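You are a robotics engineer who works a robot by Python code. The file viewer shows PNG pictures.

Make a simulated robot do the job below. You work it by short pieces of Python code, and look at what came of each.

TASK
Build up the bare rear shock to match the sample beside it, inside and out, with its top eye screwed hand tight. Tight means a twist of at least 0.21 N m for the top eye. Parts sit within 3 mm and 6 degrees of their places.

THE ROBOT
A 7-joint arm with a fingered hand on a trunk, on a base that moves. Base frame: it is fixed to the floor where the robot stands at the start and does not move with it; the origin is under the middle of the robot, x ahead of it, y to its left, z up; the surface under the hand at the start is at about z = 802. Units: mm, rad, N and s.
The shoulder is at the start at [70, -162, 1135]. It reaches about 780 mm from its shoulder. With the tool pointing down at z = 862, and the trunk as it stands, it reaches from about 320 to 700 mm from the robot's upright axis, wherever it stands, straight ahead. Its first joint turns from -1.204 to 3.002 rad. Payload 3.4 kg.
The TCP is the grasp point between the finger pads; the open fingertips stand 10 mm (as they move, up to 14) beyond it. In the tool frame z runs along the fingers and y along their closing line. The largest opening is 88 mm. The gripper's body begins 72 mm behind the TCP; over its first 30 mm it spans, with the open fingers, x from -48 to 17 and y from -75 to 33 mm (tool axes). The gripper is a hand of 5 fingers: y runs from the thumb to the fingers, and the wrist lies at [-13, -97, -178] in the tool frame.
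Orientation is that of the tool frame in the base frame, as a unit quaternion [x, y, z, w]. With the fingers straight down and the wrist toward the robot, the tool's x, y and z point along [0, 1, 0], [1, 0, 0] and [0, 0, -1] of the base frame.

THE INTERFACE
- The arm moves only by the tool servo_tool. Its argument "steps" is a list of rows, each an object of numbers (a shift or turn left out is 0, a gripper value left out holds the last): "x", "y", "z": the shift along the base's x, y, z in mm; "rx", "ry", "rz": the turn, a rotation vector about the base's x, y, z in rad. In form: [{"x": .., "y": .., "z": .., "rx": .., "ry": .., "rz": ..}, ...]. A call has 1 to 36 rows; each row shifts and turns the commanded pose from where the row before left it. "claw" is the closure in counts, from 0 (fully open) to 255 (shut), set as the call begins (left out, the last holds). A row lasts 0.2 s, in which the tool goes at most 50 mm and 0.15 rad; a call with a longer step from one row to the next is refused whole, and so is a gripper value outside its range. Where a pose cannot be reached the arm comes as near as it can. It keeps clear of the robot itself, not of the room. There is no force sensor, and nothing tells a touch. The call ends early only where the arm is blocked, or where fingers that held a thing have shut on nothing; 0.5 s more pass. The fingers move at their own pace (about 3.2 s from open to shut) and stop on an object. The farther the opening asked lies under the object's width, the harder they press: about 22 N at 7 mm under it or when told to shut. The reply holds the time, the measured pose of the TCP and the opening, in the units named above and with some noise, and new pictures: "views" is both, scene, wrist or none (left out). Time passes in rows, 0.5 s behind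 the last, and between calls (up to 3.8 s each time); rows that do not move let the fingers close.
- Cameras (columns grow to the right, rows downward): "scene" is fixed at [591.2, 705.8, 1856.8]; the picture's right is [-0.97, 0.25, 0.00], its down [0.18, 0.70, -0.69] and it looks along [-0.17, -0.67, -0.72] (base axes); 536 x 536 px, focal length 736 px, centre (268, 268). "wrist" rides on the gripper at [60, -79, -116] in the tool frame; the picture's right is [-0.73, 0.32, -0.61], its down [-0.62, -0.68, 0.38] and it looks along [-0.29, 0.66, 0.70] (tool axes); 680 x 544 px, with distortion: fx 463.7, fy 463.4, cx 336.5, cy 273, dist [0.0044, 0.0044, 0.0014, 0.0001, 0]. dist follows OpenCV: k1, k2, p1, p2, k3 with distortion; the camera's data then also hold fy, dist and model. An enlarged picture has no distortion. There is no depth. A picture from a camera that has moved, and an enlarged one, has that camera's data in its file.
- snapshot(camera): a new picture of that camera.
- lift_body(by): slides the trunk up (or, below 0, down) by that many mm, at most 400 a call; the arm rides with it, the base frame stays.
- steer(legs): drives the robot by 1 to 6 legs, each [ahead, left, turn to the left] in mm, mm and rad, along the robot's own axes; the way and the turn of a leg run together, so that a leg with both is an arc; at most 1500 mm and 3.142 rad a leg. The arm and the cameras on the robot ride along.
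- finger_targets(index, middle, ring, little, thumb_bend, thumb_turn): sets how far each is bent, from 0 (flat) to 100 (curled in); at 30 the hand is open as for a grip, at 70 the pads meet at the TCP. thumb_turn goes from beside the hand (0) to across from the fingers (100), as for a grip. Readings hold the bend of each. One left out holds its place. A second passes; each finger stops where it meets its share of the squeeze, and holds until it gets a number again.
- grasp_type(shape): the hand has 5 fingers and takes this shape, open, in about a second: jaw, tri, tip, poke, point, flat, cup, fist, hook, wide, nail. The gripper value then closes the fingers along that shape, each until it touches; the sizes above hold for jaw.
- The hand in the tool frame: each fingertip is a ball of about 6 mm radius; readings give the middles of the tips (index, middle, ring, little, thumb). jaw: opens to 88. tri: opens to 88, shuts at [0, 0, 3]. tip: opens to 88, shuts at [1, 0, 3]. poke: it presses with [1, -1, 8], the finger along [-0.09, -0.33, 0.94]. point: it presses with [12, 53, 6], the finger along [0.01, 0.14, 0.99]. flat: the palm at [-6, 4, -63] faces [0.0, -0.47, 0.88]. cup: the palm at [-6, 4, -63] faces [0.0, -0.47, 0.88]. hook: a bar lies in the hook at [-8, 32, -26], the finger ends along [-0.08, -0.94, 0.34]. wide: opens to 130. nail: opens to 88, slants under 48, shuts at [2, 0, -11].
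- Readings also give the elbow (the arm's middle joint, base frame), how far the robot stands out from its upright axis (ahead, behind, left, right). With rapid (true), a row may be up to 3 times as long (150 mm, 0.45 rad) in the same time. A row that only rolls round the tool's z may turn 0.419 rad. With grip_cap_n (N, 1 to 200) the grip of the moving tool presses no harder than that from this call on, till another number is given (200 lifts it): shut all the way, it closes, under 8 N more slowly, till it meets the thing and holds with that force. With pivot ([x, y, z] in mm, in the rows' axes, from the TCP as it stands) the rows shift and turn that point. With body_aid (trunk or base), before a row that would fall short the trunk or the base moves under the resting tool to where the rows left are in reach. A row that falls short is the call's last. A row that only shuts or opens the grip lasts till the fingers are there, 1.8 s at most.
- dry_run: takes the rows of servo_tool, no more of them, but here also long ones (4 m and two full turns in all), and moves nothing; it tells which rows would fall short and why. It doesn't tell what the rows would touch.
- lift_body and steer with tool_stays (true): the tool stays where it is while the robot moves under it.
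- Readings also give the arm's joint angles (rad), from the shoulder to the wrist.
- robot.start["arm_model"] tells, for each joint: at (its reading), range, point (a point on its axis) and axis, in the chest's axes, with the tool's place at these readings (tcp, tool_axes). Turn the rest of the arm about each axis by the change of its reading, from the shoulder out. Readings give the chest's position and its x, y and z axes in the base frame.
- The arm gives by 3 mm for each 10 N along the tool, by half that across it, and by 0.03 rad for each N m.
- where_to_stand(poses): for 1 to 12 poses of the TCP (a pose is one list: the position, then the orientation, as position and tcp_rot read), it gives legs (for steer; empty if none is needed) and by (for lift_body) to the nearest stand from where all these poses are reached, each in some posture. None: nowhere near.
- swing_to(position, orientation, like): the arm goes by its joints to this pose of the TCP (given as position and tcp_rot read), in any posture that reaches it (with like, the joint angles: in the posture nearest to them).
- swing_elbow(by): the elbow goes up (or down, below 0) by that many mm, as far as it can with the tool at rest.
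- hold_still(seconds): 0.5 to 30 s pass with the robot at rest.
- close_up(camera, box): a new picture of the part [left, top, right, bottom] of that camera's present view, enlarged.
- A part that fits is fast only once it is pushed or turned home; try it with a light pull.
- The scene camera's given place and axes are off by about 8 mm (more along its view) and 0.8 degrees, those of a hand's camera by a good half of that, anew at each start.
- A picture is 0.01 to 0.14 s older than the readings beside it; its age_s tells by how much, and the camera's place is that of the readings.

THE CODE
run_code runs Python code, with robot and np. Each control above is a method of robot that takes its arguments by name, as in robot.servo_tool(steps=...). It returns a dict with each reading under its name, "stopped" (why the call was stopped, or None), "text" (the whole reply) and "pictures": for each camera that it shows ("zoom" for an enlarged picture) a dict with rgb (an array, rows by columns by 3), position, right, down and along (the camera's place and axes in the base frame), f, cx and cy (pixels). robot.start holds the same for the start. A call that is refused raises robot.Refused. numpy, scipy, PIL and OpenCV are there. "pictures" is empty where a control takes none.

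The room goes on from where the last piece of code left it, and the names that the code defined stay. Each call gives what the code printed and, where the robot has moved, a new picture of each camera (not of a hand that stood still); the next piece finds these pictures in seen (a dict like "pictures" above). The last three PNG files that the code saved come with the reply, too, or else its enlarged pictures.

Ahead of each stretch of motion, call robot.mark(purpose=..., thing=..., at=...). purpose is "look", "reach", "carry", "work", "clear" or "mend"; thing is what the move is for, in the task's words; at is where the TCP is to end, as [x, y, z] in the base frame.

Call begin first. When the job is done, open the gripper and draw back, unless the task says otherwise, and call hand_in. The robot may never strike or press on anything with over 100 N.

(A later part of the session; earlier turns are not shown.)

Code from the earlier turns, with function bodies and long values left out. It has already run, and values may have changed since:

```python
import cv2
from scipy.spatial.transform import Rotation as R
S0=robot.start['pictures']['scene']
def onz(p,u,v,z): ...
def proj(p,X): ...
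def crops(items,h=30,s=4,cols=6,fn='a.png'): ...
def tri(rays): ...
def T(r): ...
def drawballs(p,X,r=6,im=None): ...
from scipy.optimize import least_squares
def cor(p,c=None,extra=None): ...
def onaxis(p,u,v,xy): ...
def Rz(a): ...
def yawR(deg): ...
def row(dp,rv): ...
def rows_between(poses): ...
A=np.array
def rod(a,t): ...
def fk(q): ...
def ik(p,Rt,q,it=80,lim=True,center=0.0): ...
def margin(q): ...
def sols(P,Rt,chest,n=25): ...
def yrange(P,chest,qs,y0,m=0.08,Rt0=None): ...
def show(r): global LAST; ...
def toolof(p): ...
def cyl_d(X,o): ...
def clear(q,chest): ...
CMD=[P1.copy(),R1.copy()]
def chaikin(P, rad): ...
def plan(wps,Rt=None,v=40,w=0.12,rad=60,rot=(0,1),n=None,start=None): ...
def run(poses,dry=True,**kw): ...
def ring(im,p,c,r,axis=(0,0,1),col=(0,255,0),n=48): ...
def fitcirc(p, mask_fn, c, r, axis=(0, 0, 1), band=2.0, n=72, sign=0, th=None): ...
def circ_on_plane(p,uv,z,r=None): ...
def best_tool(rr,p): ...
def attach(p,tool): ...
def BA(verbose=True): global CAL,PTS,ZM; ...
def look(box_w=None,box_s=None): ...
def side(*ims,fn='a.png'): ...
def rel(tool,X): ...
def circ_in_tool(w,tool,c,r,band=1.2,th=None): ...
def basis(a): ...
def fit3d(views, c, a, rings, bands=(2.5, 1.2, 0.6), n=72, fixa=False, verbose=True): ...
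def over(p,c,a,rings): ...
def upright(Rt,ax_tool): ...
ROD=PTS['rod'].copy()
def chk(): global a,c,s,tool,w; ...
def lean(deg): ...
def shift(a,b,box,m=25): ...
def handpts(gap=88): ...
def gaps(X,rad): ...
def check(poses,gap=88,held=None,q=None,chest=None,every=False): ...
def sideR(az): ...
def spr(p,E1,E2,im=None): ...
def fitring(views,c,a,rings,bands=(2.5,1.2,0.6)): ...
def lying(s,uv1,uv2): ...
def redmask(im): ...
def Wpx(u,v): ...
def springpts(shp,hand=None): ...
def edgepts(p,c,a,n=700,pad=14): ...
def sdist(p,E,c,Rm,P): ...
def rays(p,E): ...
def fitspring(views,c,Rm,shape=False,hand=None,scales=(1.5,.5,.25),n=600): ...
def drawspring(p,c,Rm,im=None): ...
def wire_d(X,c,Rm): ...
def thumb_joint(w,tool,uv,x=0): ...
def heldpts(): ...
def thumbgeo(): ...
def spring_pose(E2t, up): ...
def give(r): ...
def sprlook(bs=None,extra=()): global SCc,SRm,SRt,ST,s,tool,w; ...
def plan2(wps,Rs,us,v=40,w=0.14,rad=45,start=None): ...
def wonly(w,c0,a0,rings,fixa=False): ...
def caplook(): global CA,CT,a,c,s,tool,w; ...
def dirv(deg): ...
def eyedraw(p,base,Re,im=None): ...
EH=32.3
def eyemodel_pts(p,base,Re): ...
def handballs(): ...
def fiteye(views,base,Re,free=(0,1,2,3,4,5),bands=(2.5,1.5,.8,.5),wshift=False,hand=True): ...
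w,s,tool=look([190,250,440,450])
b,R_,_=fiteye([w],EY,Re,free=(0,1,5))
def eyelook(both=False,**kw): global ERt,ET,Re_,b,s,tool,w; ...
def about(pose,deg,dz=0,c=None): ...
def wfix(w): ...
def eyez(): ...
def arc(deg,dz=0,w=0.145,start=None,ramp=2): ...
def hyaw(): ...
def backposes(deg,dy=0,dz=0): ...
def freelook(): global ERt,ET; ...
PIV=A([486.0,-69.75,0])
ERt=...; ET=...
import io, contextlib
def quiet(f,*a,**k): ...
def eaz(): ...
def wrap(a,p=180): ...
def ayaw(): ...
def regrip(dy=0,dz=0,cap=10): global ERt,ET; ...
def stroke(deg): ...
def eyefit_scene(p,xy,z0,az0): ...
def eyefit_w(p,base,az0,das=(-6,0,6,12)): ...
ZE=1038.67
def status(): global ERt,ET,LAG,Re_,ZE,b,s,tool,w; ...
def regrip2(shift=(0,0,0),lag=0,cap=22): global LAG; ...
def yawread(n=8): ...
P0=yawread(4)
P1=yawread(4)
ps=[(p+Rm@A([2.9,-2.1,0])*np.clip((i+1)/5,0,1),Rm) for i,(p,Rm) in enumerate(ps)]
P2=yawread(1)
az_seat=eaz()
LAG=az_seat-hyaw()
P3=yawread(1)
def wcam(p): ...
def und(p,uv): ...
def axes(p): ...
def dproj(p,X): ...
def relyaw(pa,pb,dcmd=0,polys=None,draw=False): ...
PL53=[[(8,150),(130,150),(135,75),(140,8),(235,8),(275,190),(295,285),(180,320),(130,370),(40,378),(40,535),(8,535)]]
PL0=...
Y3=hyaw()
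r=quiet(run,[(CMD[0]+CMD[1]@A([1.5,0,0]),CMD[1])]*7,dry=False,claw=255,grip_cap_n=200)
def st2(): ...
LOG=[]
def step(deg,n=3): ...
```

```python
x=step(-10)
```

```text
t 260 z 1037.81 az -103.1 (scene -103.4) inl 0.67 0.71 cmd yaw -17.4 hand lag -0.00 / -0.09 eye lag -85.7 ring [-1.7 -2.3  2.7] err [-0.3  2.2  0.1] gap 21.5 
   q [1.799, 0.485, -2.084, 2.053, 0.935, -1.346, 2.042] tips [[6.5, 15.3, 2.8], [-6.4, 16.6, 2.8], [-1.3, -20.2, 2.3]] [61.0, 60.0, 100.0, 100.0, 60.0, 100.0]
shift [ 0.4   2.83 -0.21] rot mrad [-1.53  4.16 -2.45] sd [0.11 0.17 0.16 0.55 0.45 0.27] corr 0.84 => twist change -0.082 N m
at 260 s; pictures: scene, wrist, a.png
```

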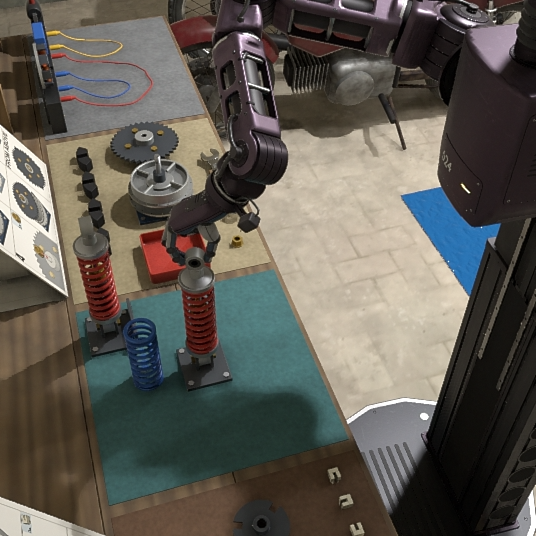

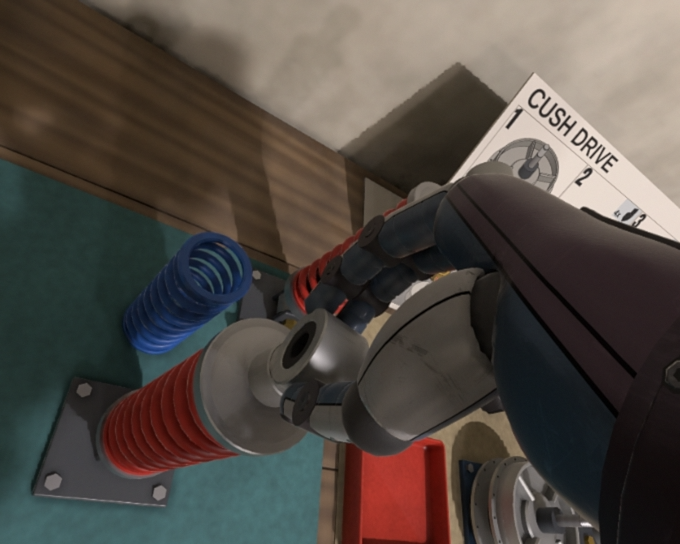

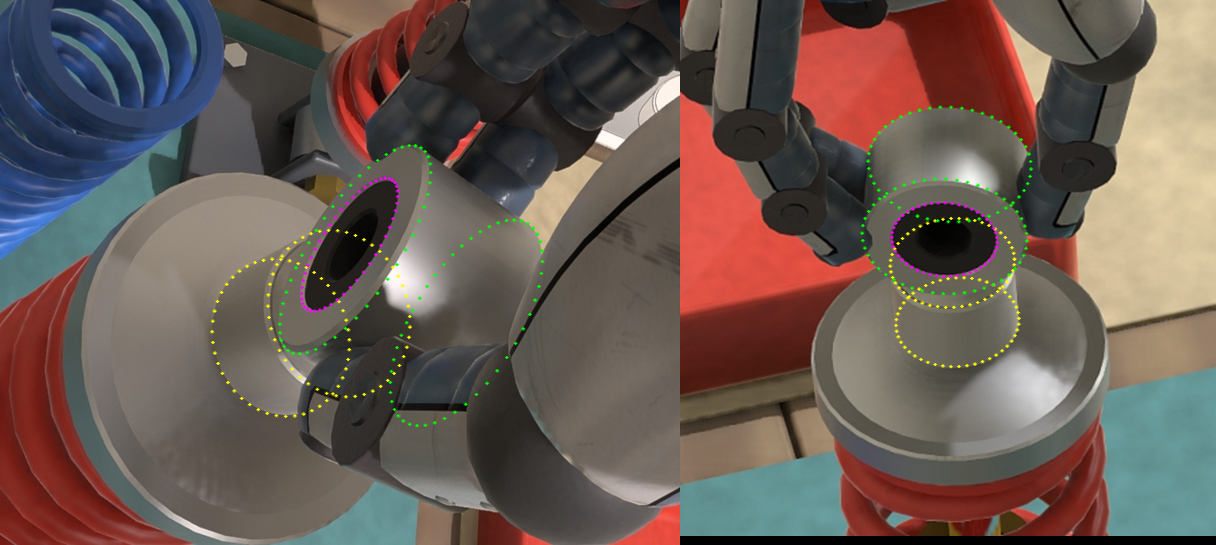

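```python
for k in range(3):
    a0=eaz(); x=step(-8); d=wrap(a0-eaz()); print('  eye turned %.1f, lag in grip %.1f'%(d,wrap(LAG+90)))
    if d<5 or wrap(LAG+90)>9: break
```

```text
t 262 z 1037.73 az -112.3 (scene -112.6) inl 0.64 0.69 cmd yaw -25.4 hand lag 0.08 / 0.05 eye lag -86.9 ring [-1.6 -2.5  3. ] err [-0.   2.   0.4] gap 21.0 
   q [1.859, 0.408, -2.155, 2.023, 1.018, -1.358, 2.196] tips [[6.5, 15.3, 2.8], [-6.4, 16.6, 2.8], [0.0, -19.3, 1.5]] [61.0, 60.0, 100.0, 100.0, 58.0, 100.0]
shift [ 0.9   1.57 -0.24] rot mrad [-1.73  1.23  2.33] sd [0.16 0.25 0.23 0.91 0.65 0.35] corr 0.71 => twist change 0.078 N m
  eye turned 9.2, lag in grip 3.1
t 262 z 1037.69 az -121.6 (scene -121.5) inl 0.65 0.71 cmd yaw -33.4 hand lag 0.38 / 0.30 eye lag -88.2 ring [-1.2 -2.5  2.9] err [0.1 1.9 1.6] gap 20.3 
   q [1.897, 0.339, -2.21, 1.984, 1.11, -1.356, 2.325] tips [[6.5, 15.3, 2.8], [-6.4, 16.6, 2.8], [0.8, -19.9, 1.8]] [60.0, 60.0, 100.0, 100.0, 57.0, 100.0]
shift [ 0.31  0.94 -1.21] rot mrad [ 4.57 -0.3   6.22] sd [0.22 0.3  0.3  1.11 0.9  0.38] corr 0.58 => twist change 0.207 N m
  eye turned 9.3, lag in grip 1.8
t 263 z 1037.63 az -129.4 (scene -130.2) inl 0.66 0.71 cmd yaw -41.4 hand lag 0.33 / 0.31 eye lag -88.0 ring [-1.3 -2.6  3.4] err [0.2 2.  1.9] gap 20.9 
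   q [1.953, 0.257, -2.279, 1.937, 1.234, -1.332, 2.443] tips [[6.5, 15.3, 2.8], [-6.4, 16.6, 2.8], [0.8, -20.2, 1.9]] [61.0, 60.0, 100.0, 100.0, 57.0, 100.0]
shift [3.25 3.97 6.32] rot mrad [-2.15 17.61  0.83] sd [0.32 0.44 0.36 1.75 1.14 0.48] corr 0.41 => twist change 0.028 N m
  eye turned 7.9, lag in grip 2.0
at 263 s; pictures: scene, wrist, a.png
```

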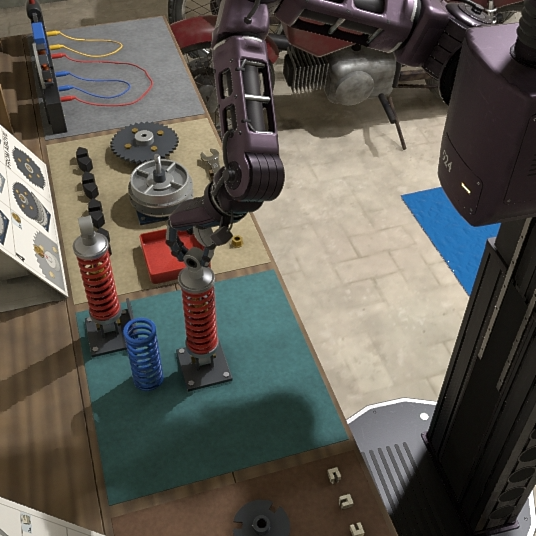

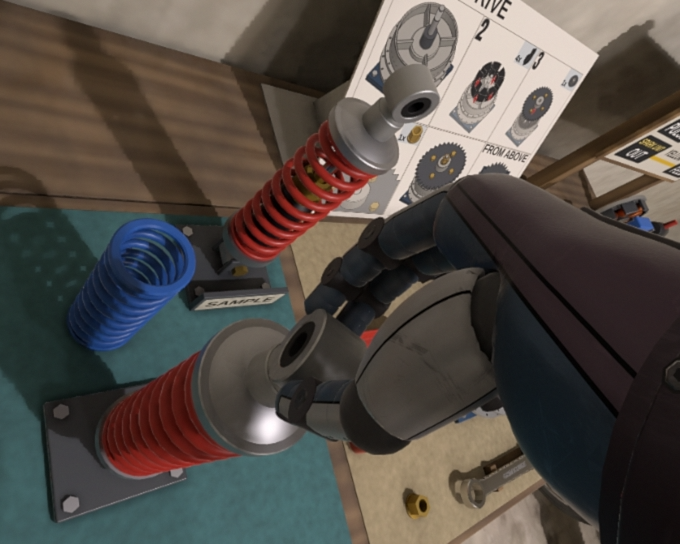

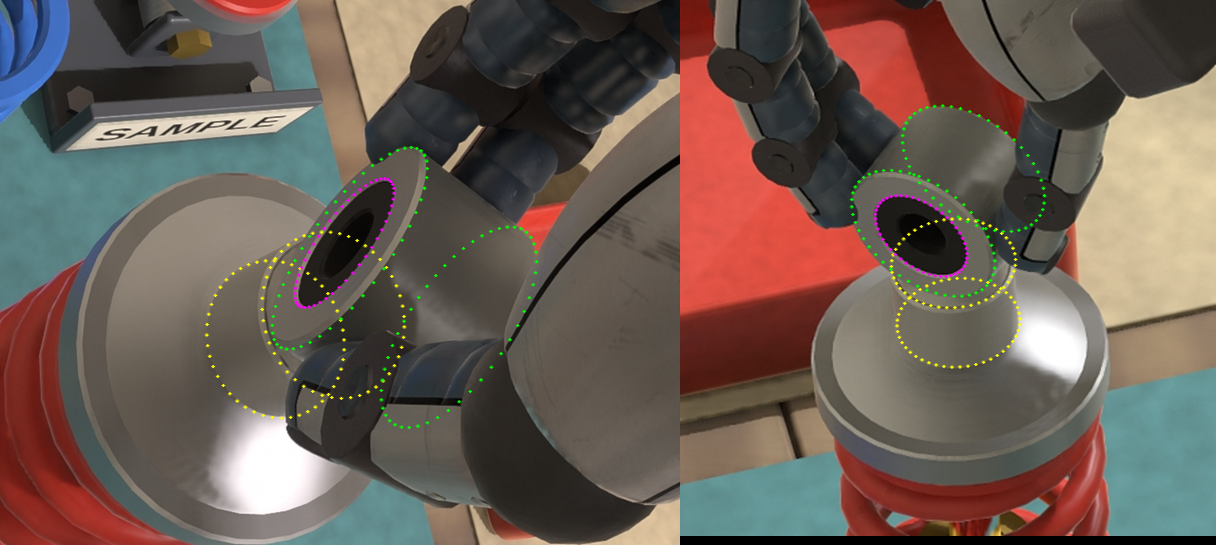

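```python
for k in range(2):
    a0=eaz(); stroke(-21); d=wrap(a0-eaz()); print('  eye turned %.1f, lag in grip %.1f'%(d,wrap(LAG+90)))
    if d<17: break
P5=robot.snapshot(camera='wrist')['pictures']['wrist']
```

```text
t 264 z 1037.45 az -149.3 (scene -149.8) inl 0.63 0.66 cmd yaw -62.4 hand lag -0.05 / -0.07 eye lag -86.9 ring [-1.5 -2.5  2.7] err [0.5 3.  1.3] gap 20.9 
   q [1.988, 0.113, -2.353, 1.78, 1.532, -1.354, 2.641] tips [[6.5, 15.3, 2.8], [-6.4, 16.6, 2.8], [-1.5, -20.5, 1.5]] [61.0, 60.0, 100.0, 100.0, 60.0, 100.0]
  eye turned 19.9, lag in grip 3.1
t 266 z 1036.98 az -171.8 (scene -173.5) inl 0.60 0.63 cmd yaw -83.4 hand lag -0.18 / -0.25 eye lag -88.4 ring [-1.2 -2.5  3.3] err [-0.2  2.   1.4] gap 20.9 
   q [2.0, 0.005, -2.435, 1.6, 1.841, -1.374, 2.768] tips [[6.5, 15.3, 2.8], [-6.4, 16.6, 2.8], [0.2, -19.6, 1.8]] [60.0, 60.0, 100.0, 100.0, 57.0, 100.0]
  eye turned 22.6, lag in grip 1.6
at 266 s; pictures: scene, wrist, a.png
```

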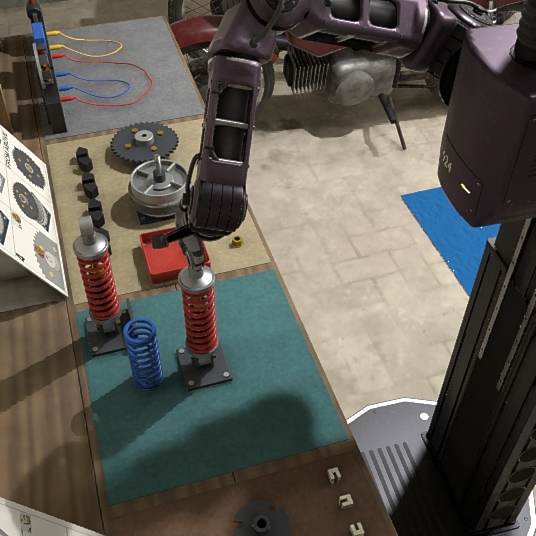

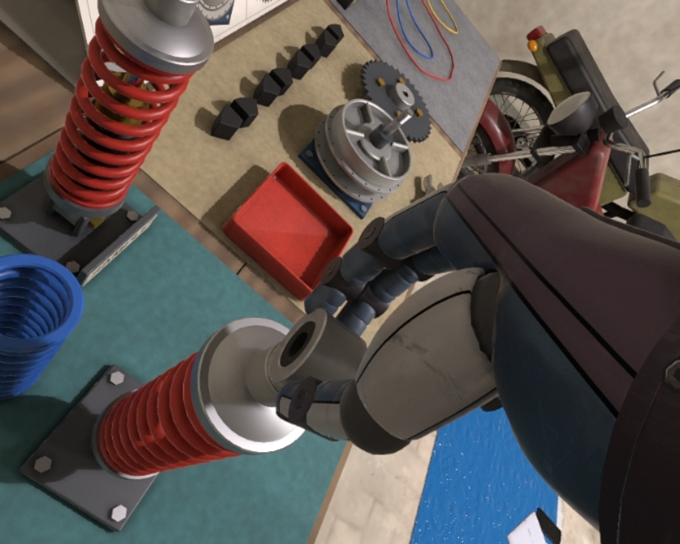

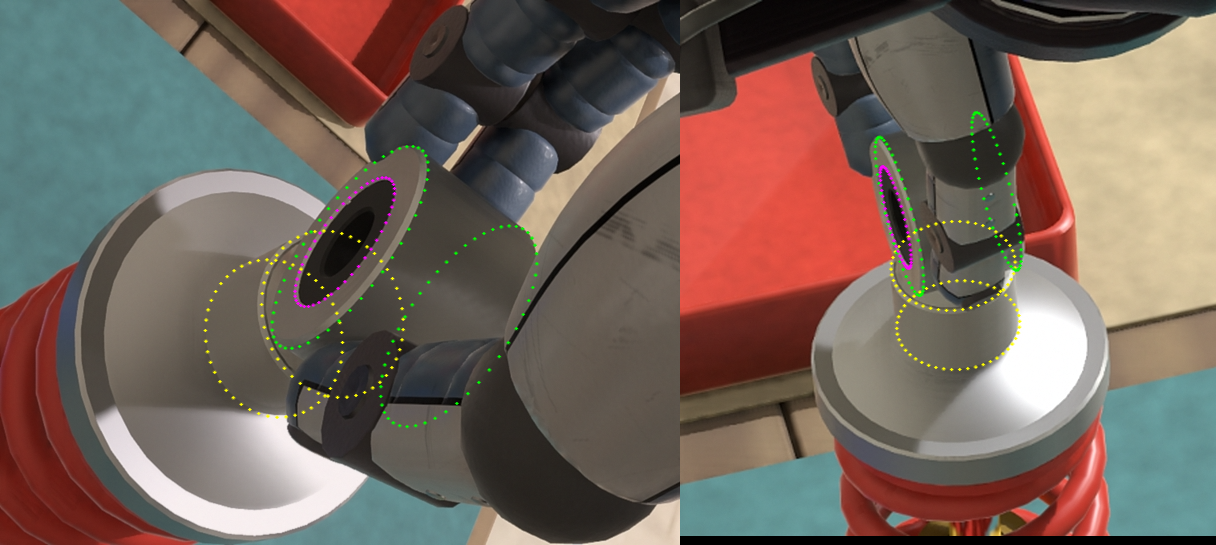

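```python
PL83=[[(8,8),(60,8),(40,150),(8,170)],[(235,60),(330,20),(325,60),(205,115),(215,150),(275,155),(215,230),(280,305),(215,320),(180,360),(135,365),(105,355),(95,290),(170,225),(170,130)],[(8,410),(45,410),(15,470),(110,535),(8,535)],[(135,535),(175,475),(250,465),(275,470),(255,535)]]
def regrip3(shift=(0,0,0),lag=0,cap=200):
    global LAG,P6,P7
    ps=arc(180+wrap(eaz()+90-hyaw())-lag); n=len(ps)
    ps=[(p+Rm@A(shift,float)*np.clip((i+1-(n-8))/8,0,1),Rm) for i,(p,Rm) in enumerate(ps)]
    assert robot.dry_run(steps=rows_between([tuple(CMD)]+ps))['text'].startswith('every')
    robot.mark(purpose='work',thing='top eye',at=[float(x) for x in ps[-1][0]])
    r=quiet(run,[tuple(CMD)],dry=False,claw=100); assert r['finger_gap']>46
    print('open:',end=' '); status(); P6=robot.snapshot(camera='wrist')['pictures']['wrist']
    r=quiet(run,ps); assert r and not r['stopped'] and abs(ayaw()-hyaw())<1.5 and np.linalg.norm(T(r)[0]-CMD[0])<4.5
    LAG=lag-90; print('back:',end=' '); status(); P7=robot.snapshot(camera='wrist')['pictures']['wrist']
    r=quiet(run,[tuple(CMD)],dry=False,claw=255,grip_cap_n=cap); assert 17<r['finger_gap']<30
    print('shut:',end=' '); status()
regrip3(shift=(0,0,0.3),lag=1)
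relyaw(P6,P5,0,PL83)
for k,dg in enumerate((10,12,15)):
    a0=eaz(); stroke(-dg); d=wrap(a0-eaz()); print('  eye turned %.1f, lag in grip %.1f'%(d,wrap(LAG+90)))
    if d<dg-3 or wrap(LAG+90)>5.5: break
```

```text
open: t 268 z 1036.92 az -171.3 (scene -175.5) inl 0.61 0.73 cmd yaw -83.4 hand lag -0.18 / -0.22 eye lag -87.9 ring [-2.1 -2.4  2.9] err [0.4 2.4 0.7] gap 53.5 
   q [1.998, 0.005, -2.435, 1.599, 1.838, -1.372, 2.768] tips [[6.7, 31.9, 3.5], [-7.2, 33.1, 2.8], [0.3, -33.3, 1.1]] [46.0, 45.0, 95.0, 96.0, 46.0, 99.0]
back: t 273 z 1037.10 az 9.1 (scene 7.5) inl 0.66 0.60 cmd yaw 97.2 hand lag -0.16 / -0.10 eye lag -88.0 ring [-1.  -2.7  2.7] err [0.4 1.7 1.6] gap 53.6 
   q [1.569, 0.691, -1.789, 1.571, 2.143, -0.963, -1.051] tips [[6.7, 31.9, 3.5], [-7.2, 33.1, 2.8], [0.3, -33.3, 1.1]] [46.0, 45.0, 95.0, 96.0, 46.0, 99.0]
shut: t 275 z 1036.92 az 2.0 (scene 4.0) inl 0.71 0.78 cmd yaw 97.2 hand lag -0.04 / -0.06 eye lag 84.8 ring [-2.  -1.8  3.1] err [0.5 1.2 1.3] gap 20.7 
   q [1.574, 0.689, -1.796, 1.578, 2.129, -0.96, -1.04] tips [[7.4, 16.6, 3.4], [-8.5, 16.4, 3.6], [-0.1, -20.3, 2.1]] [61.0, 61.0, 100.0, 100.0, 56.0, 100.0]
shift [-0.63  0.4   1.12] rot mrad [ 0.9   0.22 -1.38] sd [0.06 0.02 0.05 0.07 0.17 0.05] corr 0.99 => twist change -0.046 N m
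t 276 z 1036.88 az 178.7 (scene -179.0) inl 0.63 0.82 cmd yaw 87.2 hand lag -0.25 / -0.22 eye lag -88.5 ring [-1.8 -2.8  2.7] err [-0.9  1.   1.6] gap 20.2 
   q [1.621, 0.726, -1.866, 1.665, 2.068, -0.813, -0.833] tips [[7.4, 16.6, 3.4], [-8.2, 16.9, 3.5], [-0.1, -20.3, 2.1]] [61.0, 60.0, 100.0, 100.0, 56.0, 100.0]
  eye turned 3.3, lag in grip 1.5
at 276 s; pictures: scene, wrist, a.png
```

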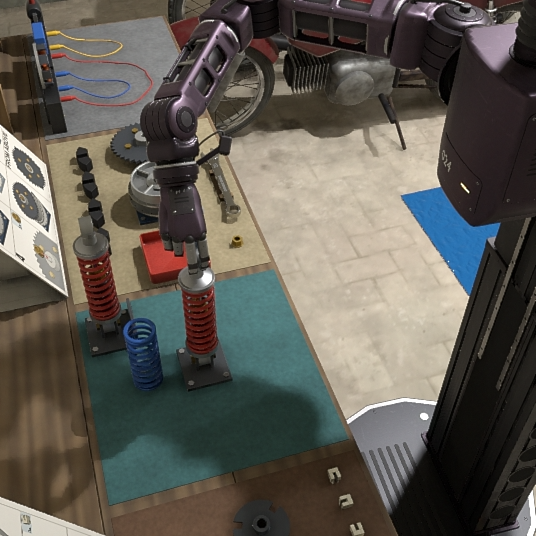

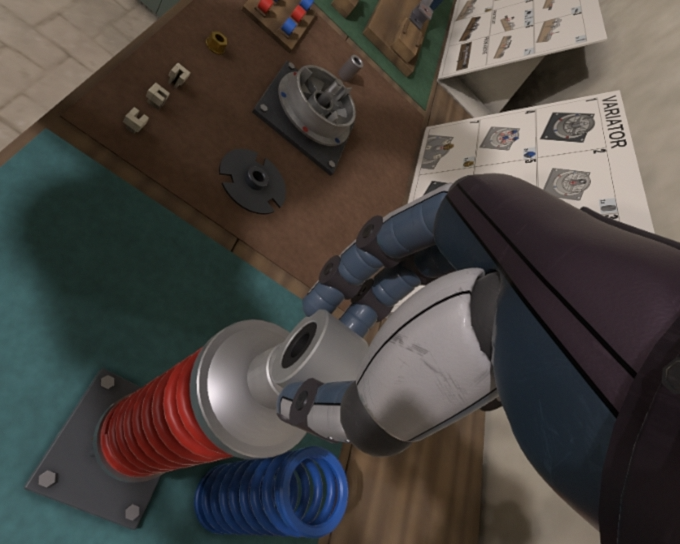

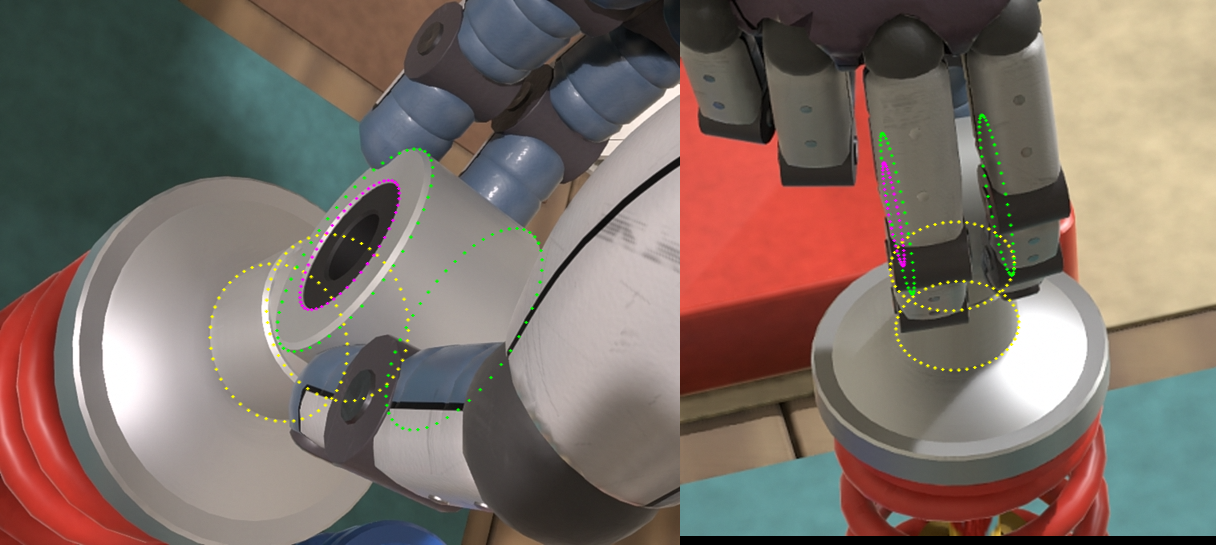

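```python
w_a,s_a=w,s
a0=eaz(); stroke(-7); d=wrap(a0-eaz()); print('  eye turned %.1f, lag in grip %.1f'%(d,wrap(LAG+90)))
side(w_a['rgb'],w['rgb'],fn='b.png')
```

```text
t 277 z 1036.69 az -7.9 (scene -16.1) inl 0.57 0.81 cmd yaw 80.2 hand lag -0.02 / -0.01 eye lag -88.1 ring [-1.8 -2.7  2.5] err [-0.9  0.9  1.3] gap 20.2 
   q [1.651, 0.742, -1.909, 1.717, 1.991, -0.731, -0.656] tips [[7.4, 16.6, 3.4], [-8.2, 16.9, 3.5], [-0.1, -20.3, 2.1]] [61.0, 60.0, 100.0, 100.0, 58.0, 100.0]
  eye turned 6.6, lag in grip 1.9
at 277 s; pictures: scene, wrist, a.png, b.png
```

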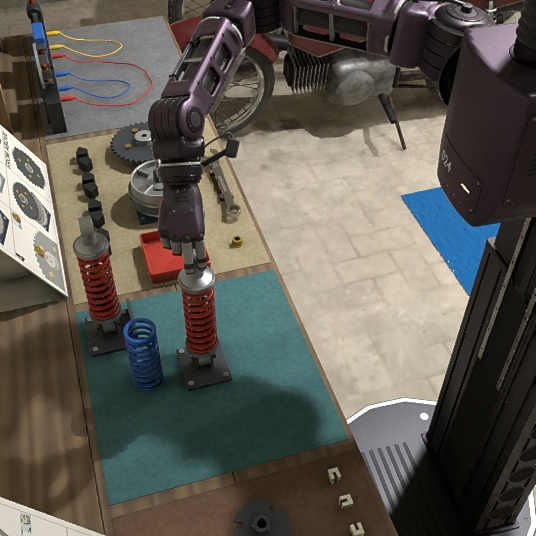

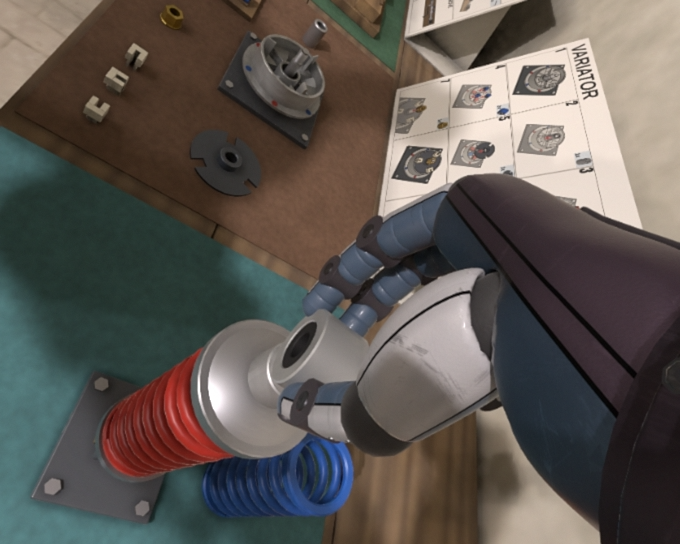

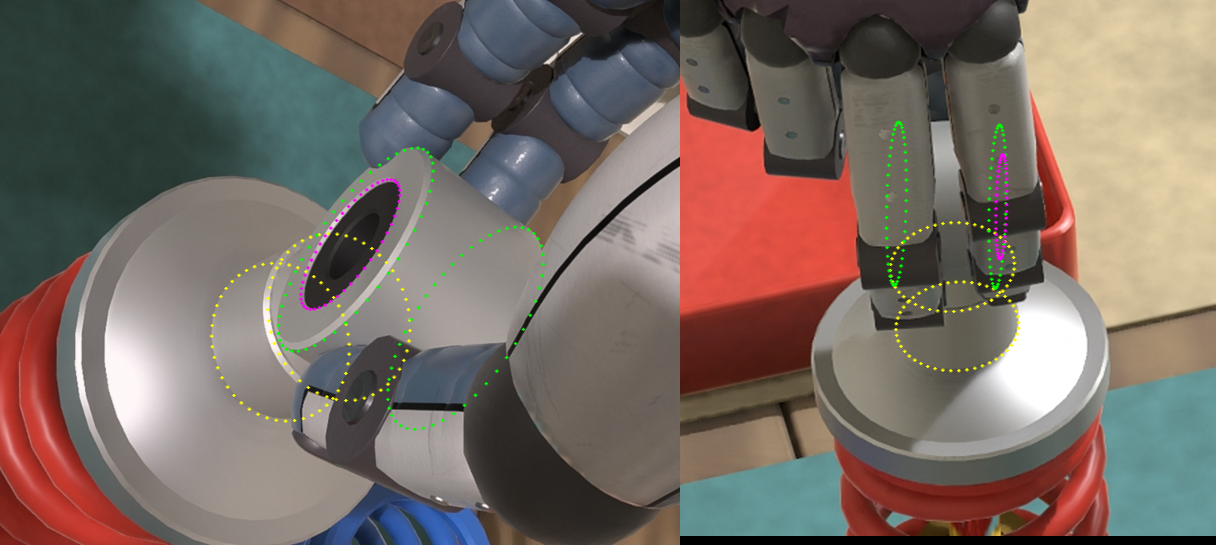

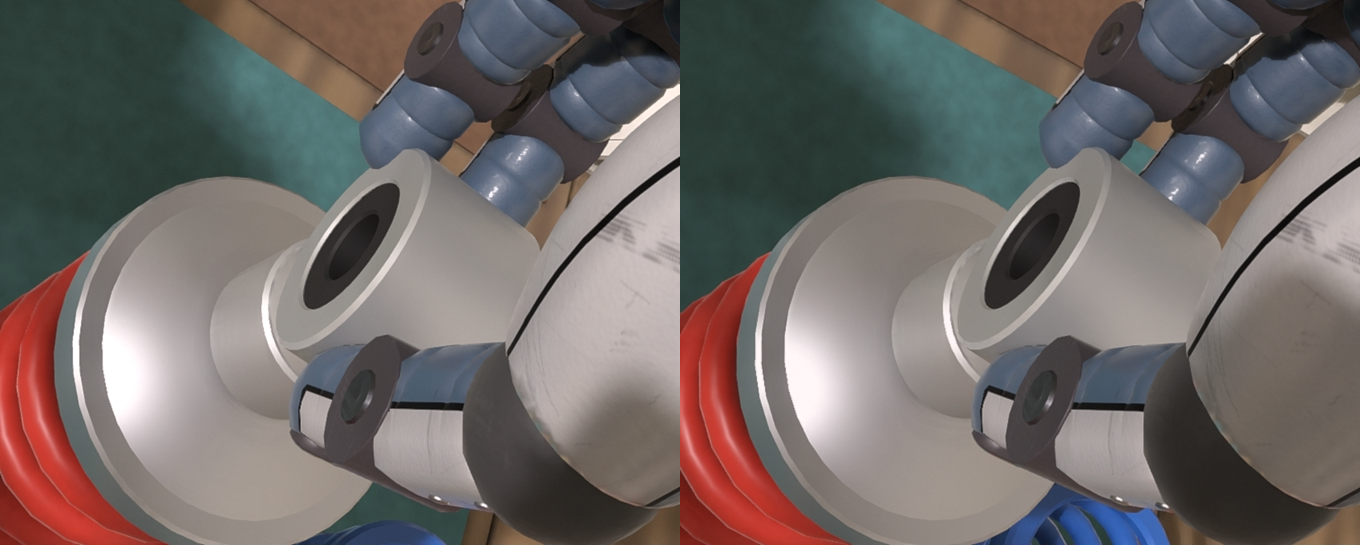

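```python
for k in range(6):
    w_a=w; a0=eaz(); stroke(-min(24,hyaw()+83)); d=wrap(a0-eaz()); print('  eye turned %.1f, lag in grip %.1f'%(d,wrap(LAG+90)))
    if wrap(LAG+90)>5.5 or ayaw()-hyaw()>0.6: break
side(w_a['rgb'],w['rgb'],fn='b.png')
```

```text
t 278 z 1037.27 az -33.3 (scene -33.2) inl 0.52 0.54 cmd yaw 56.2 hand lag -0.12 / -0.13 eye lag -89.4 ring [-1.6 -3.   2.7] err [0.1 2.4 1.7] gap 19.8 
   q [1.834, 0.728, -2.164, 1.904, 1.487, -0.483, 0.237] tips [[7.4, 16.6, 3.4], [-8.3, 16.5, 3.4], [-0.1, -20.3, 2.1]] [61.0, 61.0, 100.0, 100.0, 56.0, 100.0]
  eye turned 25.3, lag in grip 0.6
t 280 z 1037.28 az -57.4 (scene -57.2) inl 0.55 0.58 cmd yaw 32.2 hand lag -0.20 / -0.21 eye lag -89.6 ring [-1.2 -2.9  1.9] err [-0.3  0.4  1.2] gap 19.7 
   q [1.759, 0.737, -2.053, 2.032, 0.962, -0.764, 1.051] tips [[8.8, 16.0, 4.1], [-8.3, 16.5, 3.4], [1.0, -19.8, 2.8]] [61.0, 61.0, 100.0, 100.0, 56.0, 100.0]
  eye turned 24.2, lag in grip 0.4
t 281 z 1037.25 az -79.2 (scene -79.5) inl 0.61 0.67 cmd yaw 8.2 hand lag 0.03 / -0.01 eye lag -87.3 ring [-1.6 -3.4  2.9] err [-0.1  1.3  2.1] gap 19.4 
   q [1.703, 0.668, -1.977, 2.094, 0.81, -1.117, 1.55] tips [[5.8, 15.0, 2.8], [-6.0, 16.1, 3.6], [0.2, -20.6, 2.4]] [61.0, 61.0, 100.0, 100.0, 57.0, 100.0]
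  eye turned 21.7, lag in grip 2.7
t 282 z 1037.17 az -94.1 (scene -102.8) inl 0.60 0.70 cmd yaw -15.8 hand lag -0.25 / -0.27 eye lag -78.2 ring [-1.  -7.  -1.6] err [0.8 2.2 2.2] gap 19.3 
   q [1.761, 0.506, -2.044, 2.053, 0.906, -1.361, 1.997] tips [[5.8, 15.0, 2.8], [-6.5, 15.9, 3.4], [-0.1, -21.2, 1.7]] [61.0, 61.0, 100.0, 100.0, 60.0, 100.0]
  eye turned 14.9, lag in grip 11.8
at 282 s; pictures: scene, wrist, a.png, b.png
```

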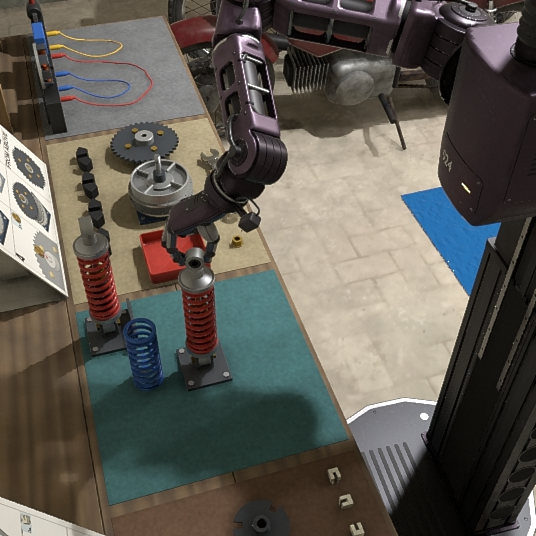

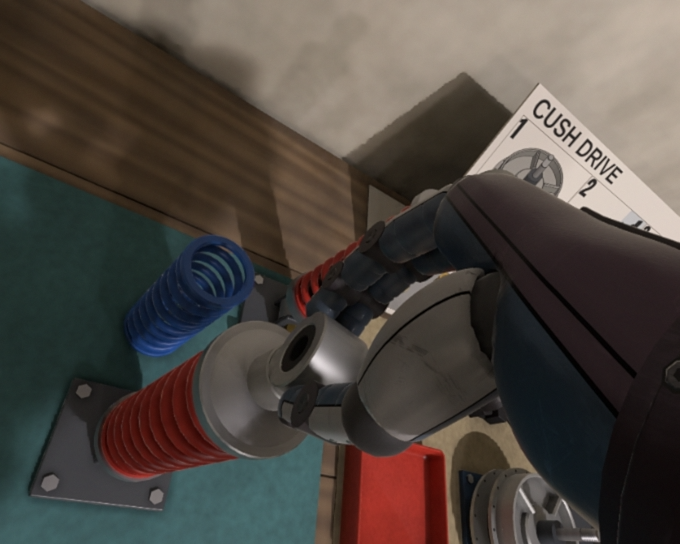

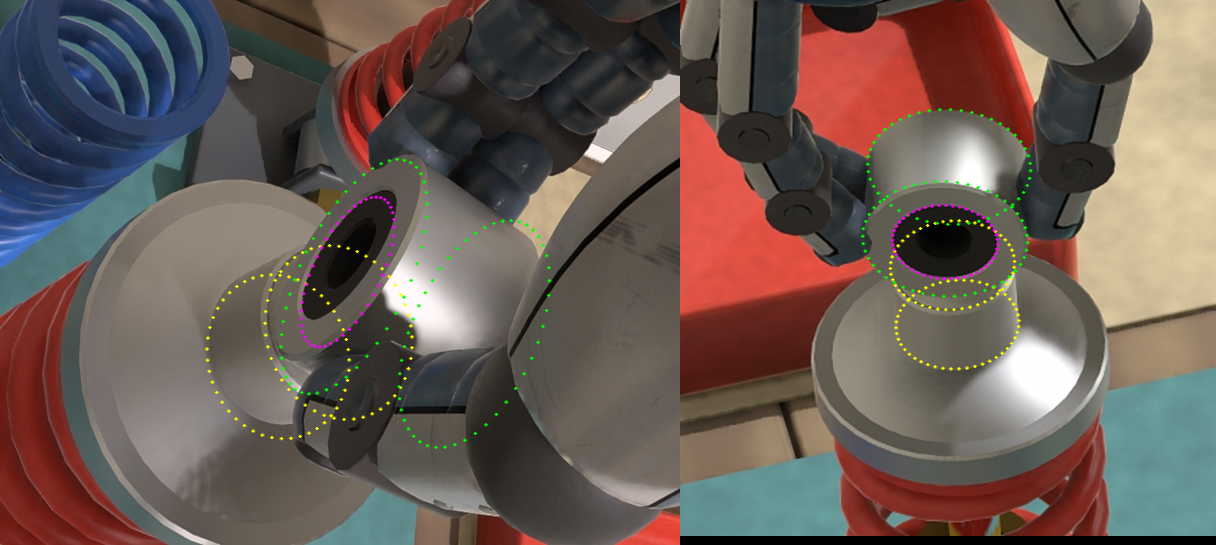

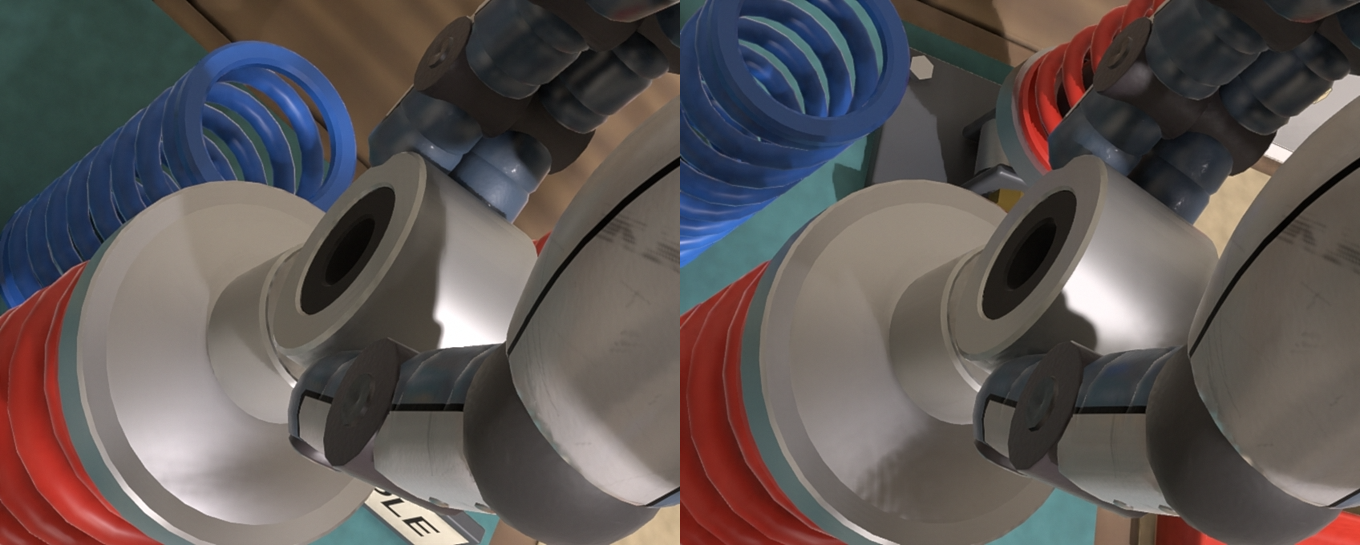

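```python
RING0=A([-1.5,-3.0,2.9])
def status():
    global w,s,tool,b,Re_,ET,ERt,ZE,LAG,SAZ
    u,v=proj(cor(S0),A([*ROD[:2],1052]))[0]
    w,s,tool=look([170,255,420,455],[int(u-33),int(v-33),int(u+33),int(v+33)])
    e=wfix(w)[0]; base=A([*ROD[:2],1037.0])-e
    c=[]
    for da in (-6,-3,0,3,6,10,15,20):
        for fr,bands in (((0,1,5),(1.5,.8,.4)),((0,1,5),(1.0,.6,.3))):
            with contextlib.redirect_stdout(io.StringIO()) as o:
                bb,RR,_=fiteye([w],base,Rz(np.radians(hyaw()+LAG+da)),free=fr,bands=bands)
            c.append((float(o.getvalue().split('inl')[1].split()[0])-0.1*max(0,np.linalg.norm(bb-base)-1),bb,RR))
    inl,bw,Re_=max(c,key=lambda x:x[0])
    i2,bs,Rs=eyefit_scene(s,ROD[:2],ZE-.1,eaz()); ZE=bs[2]; b=A([*ROD[:2],ZE]); SAZ=np.degrees(np.arctan2(Rs[1,0],Rs[0,0]))
    ET,ERt=rel(tool,bw),tool[1].T@Re_; LAG=wrap(eaz()-hyaw()+90)-90
    ty=np.degrees(np.arctan2(tool[1][1,1],tool[1][0,1]))
    print('t %.0f z %.2f az %.1f (scene %.1f) inl %.2f %.2f cmd yaw %.1f hand lag %.2f / %.2f grip lag %.1f'%(LAST['clock'],ZE,eaz(),SAZ,inl,i2,hyaw(),ayaw()-hyaw(),ty-hyaw(),LAG+90),'ring',(ET+EH*ERt[:,2]).round(1),'err',(T(LAST)[0]-CMD[0]).round(1),'gap',LAST['finger_gap'],'\n   tips',A(LAST['fingertips'])[[0,1,4]].tolist(),LAST['bend'])
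    side(eyedraw(w,bw,Re_),eyedraw(s,bs,Rs))
    return ZE,LAG
LAG=-87; status()
for k in range(3):
    w_a=w; a0=eaz(); stroke(-min(23,hyaw()+83)); d=wrap(a0-eaz()); print('  eye turned %.1f'%d)
    if LAG+90>6 or ayaw()-hyaw()>0.6: break
side(w_a['rgb'],w['rgb'],fn='b.png')
```

```text
t 282 z 1037.17 az -96.9 (scene -102.7) inl 0.60 0.69 cmd yaw -15.8 hand lag -0.25 / -0.27 grip lag 8.9 ring [-2.9 -2.9  4.1] err [0.8 2.2 2.2] gap 19.3 
   tips [[5.8, 15.0, 2.8], [-6.5, 15.9, 3.4], [-0.1, -21.2, 1.7]] [61.0, 61.0, 100.0, 100.0, 60.0, 100.0]
t 283 z 1037.04 az -124.8 (scene -125.8) inl 0.70 0.70 cmd yaw -38.8 hand lag 0.03 / -0.12 grip lag 4.0 ring [-2.9 -2.1  4.9] err [1.  2.6 3.8] gap 19.3 
   tips [[5.8, 15.0, 2.8], [-6.4, 15.8, 3.3], [-0.1, -21.2, 1.7]] [62.0, 61.0, 100.0, 100.0, 60.0, 100.0]
  eye turned 27.9
t 285 z 1036.85 az -149.2 (scene -150.2) inl 0.60 0.61 cmd yaw -61.8 hand lag 0.20 / 0.15 grip lag 2.6 ring [-1.6 -2.9  4.2] err [-0.2  0.8  2.3] gap 19.2 
   tips [[7.2, 14.4, 2.7], [-6.4, 15.8, 3.3], [1.6, -21.7, 2.1]] [61.0, 61.0, 100.0, 100.0, 56.0, 100.0]
  eye turned 24.4
t 286 z 1036.38 az -170.5 (scene -171.9) inl 0.64 0.63 cmd yaw -83.0 hand lag -0.12 / -0.16 grip lag 2.5 ring [-1.7 -3.   4.2] err [0.4 1.4 2.5] gap 19.3 
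   tips [[7.2, 14.4, 2.7], [-6.4, 15.8, 3.3], [0.5, -20.7, 2.4]] [61.0, 61.0, 100.0, 100.0, 56.0, 100.0]
  eye turned 21.3
at 286 s; pictures: scene, wrist, a.png, b.png
```

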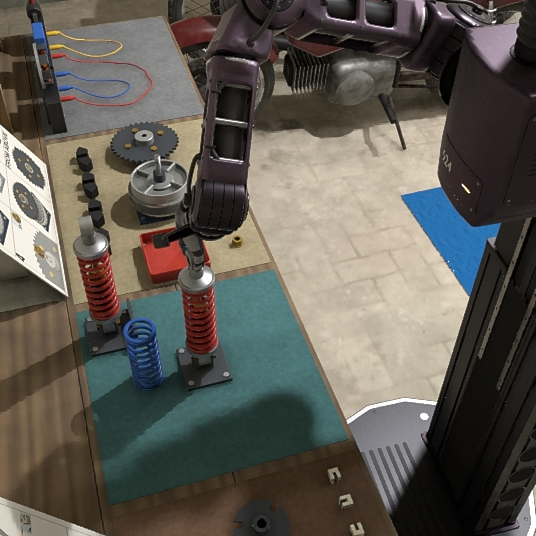

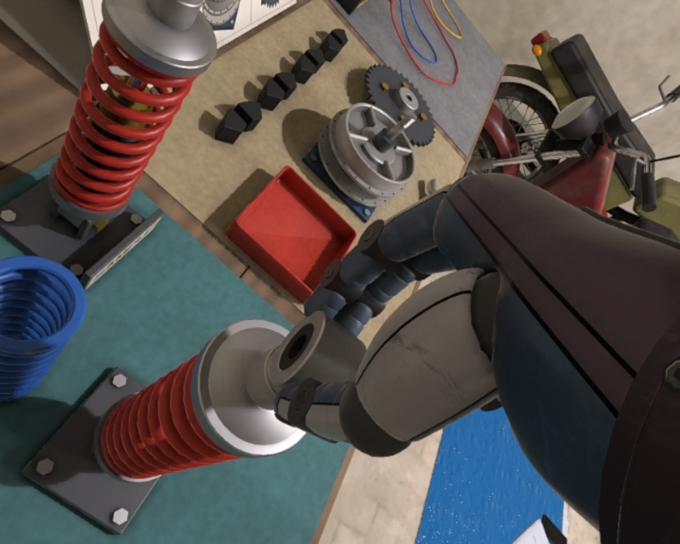

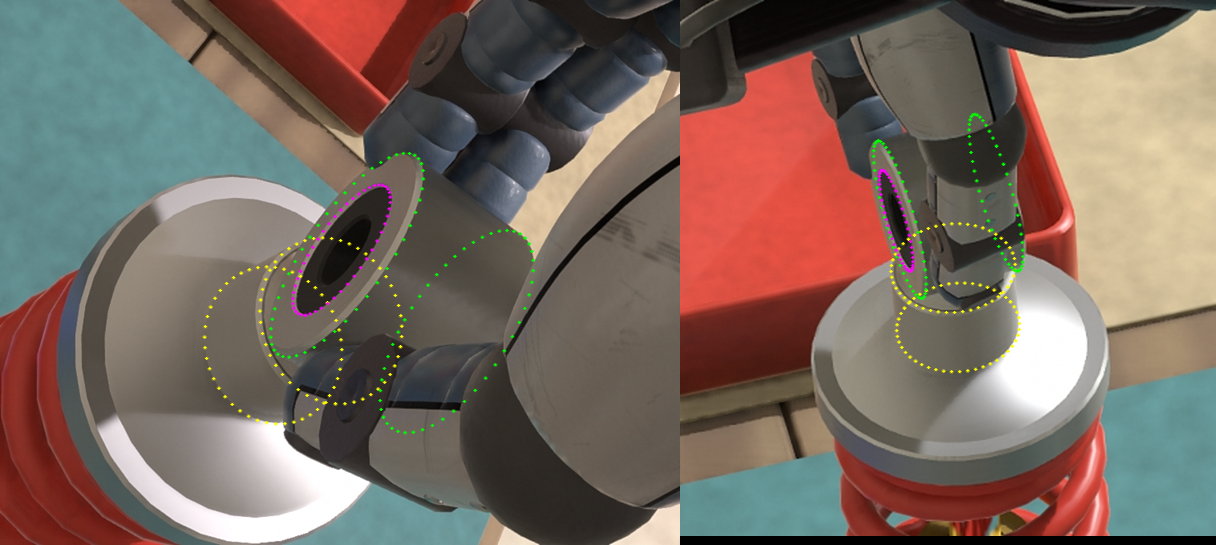

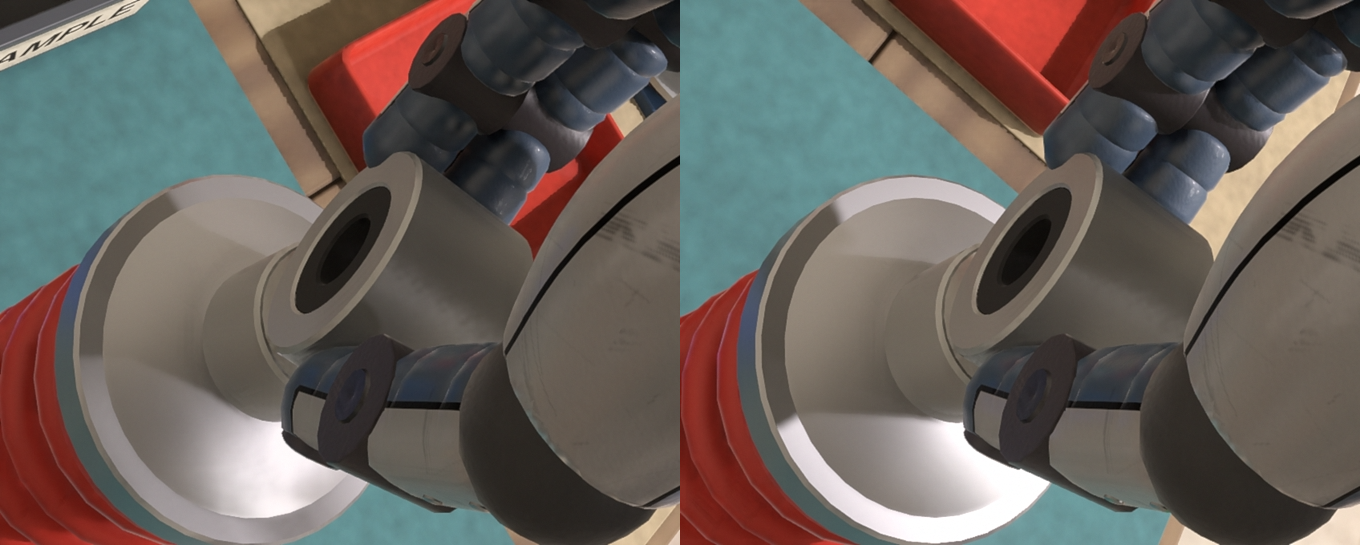

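```python
P5=robot.snapshot(camera='wrist')['pictures']['wrist']
regrip3(shift=(-0.4,0,1.0),lag=2)
relyaw(P6,P5,0,PL83)
for k,dg in enumerate((22,25,25)):
    w_a=w; a0=eaz(); stroke(-dg); d=wrap(a0-eaz()); print('  eye turned %.1f'%d)
    if LAG+90>6 or ayaw()-hyaw()>0.6: break
side(w_a['rgb'],w['rgb'],fn='b.png')
```

```text
open: t 288 z 1036.21 az -170.6 (scene -175.1) inl 0.75 0.73 cmd yaw -83.0 hand lag -0.00 / -0.04 grip lag 2.4 ring [-1.8 -3.1  3.8] err [0.6 1.3 2.1] gap 54.1 
   tips [[7.4, 32.6, 4.4], [-7.1, 34.2, 2.9], [0.0, -33.9, 2.9]] [46.0, 45.0, 95.0, 96.0, 46.0, 99.0]
back: t 293 z 1036.07 az 3.6 (scene 3.9) inl 0.61 0.72 cmd yaw 97.5 hand lag -0.12 / -0.14 grip lag -3.8 ring [ 0.4 -1.7  1.8] err [0.5 0.8 1.1] gap 54.5 
   tips [[7.4, 32.6, 4.4], [-7.1, 34.2, 2.9], [0.0, -33.9, 2.9]] [46.0, 45.0, 95.0, 96.0, 46.0, 99.0]
shut: t 296 z 1036.34 az 2.4 (scene 4.5) inl 0.66 0.78 cmd yaw 97.5 hand lag -0.12 / -0.16 grip lag -5.1 ring [-1.9 -1.7  1.9] err [-0.7 -0.7  1.4] gap 20.2 
   tips [[6.4, 17.2, 4.1], [-9.5, 17.0, 2.0], [0.3, -18.5, 2.5]] [60.0, 60.0, 100.0, 100.0, 57.0, 100.0]
shift [-0.09  0.1   0.38] rot mrad [ 0.1  -0.31 -1.83] sd [0.05 0.02 0.04 0.07 0.15 0.05] corr 0.99 => twist change -0.061 N m
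t 297 z 1036.06 az -14.0 (scene -17.6) inl 0.65 0.90 cmd yaw 75.5 hand lag -0.04 / -0.06 grip lag 0.6 ring [-1.8 -2.2  2. ] err [-0.6  1.   2. ] gap 20.1 
   tips [[7.4, 15.8, 4.1], [-9.5, 17.0, 2.0], [-0.6, -20.1, 1.6]] [60.0, 60.0, 100.0, 100.0, 57.0, 100.0]
  eye turned 16.3
t 298 z 1036.51 az -38.9 (scene -39.4) inl 0.58 0.60 cmd yaw 50.5 hand lag 0.03 / 0.02 grip lag 0.6 ring [-1.6 -2.1  2.3] err [-1.   1.6  1.9] gap 20.0 
   tips [[7.4, 15.8, 4.1], [-9.5, 17.0, 2.0], [-0.6, -20.1, 1.6]] [60.0, 60.0, 100.0, 100.0, 57.0, 100.0]
  eye turned 25.0
t 300 z 1036.68 az -63.4 (scene -58.8) inl 0.63 0.62 cmd yaw 25.5 hand lag -0.04 / -0.01 grip lag 1.1 ring [-1.5 -2.6  3.8] err [-0.9  2.5  2.9] gap 19.3 
   tips [[8.1, 14.3, 3.6], [-5.2, 16.5, 3.3], [-1.0, -20.4, 2.6]] [61.0, 60.0, 100.0, 100.0, 60.0, 100.0]
  eye turned 24.5
at 300 s; pictures: scene, wrist, a.png, b.png
```

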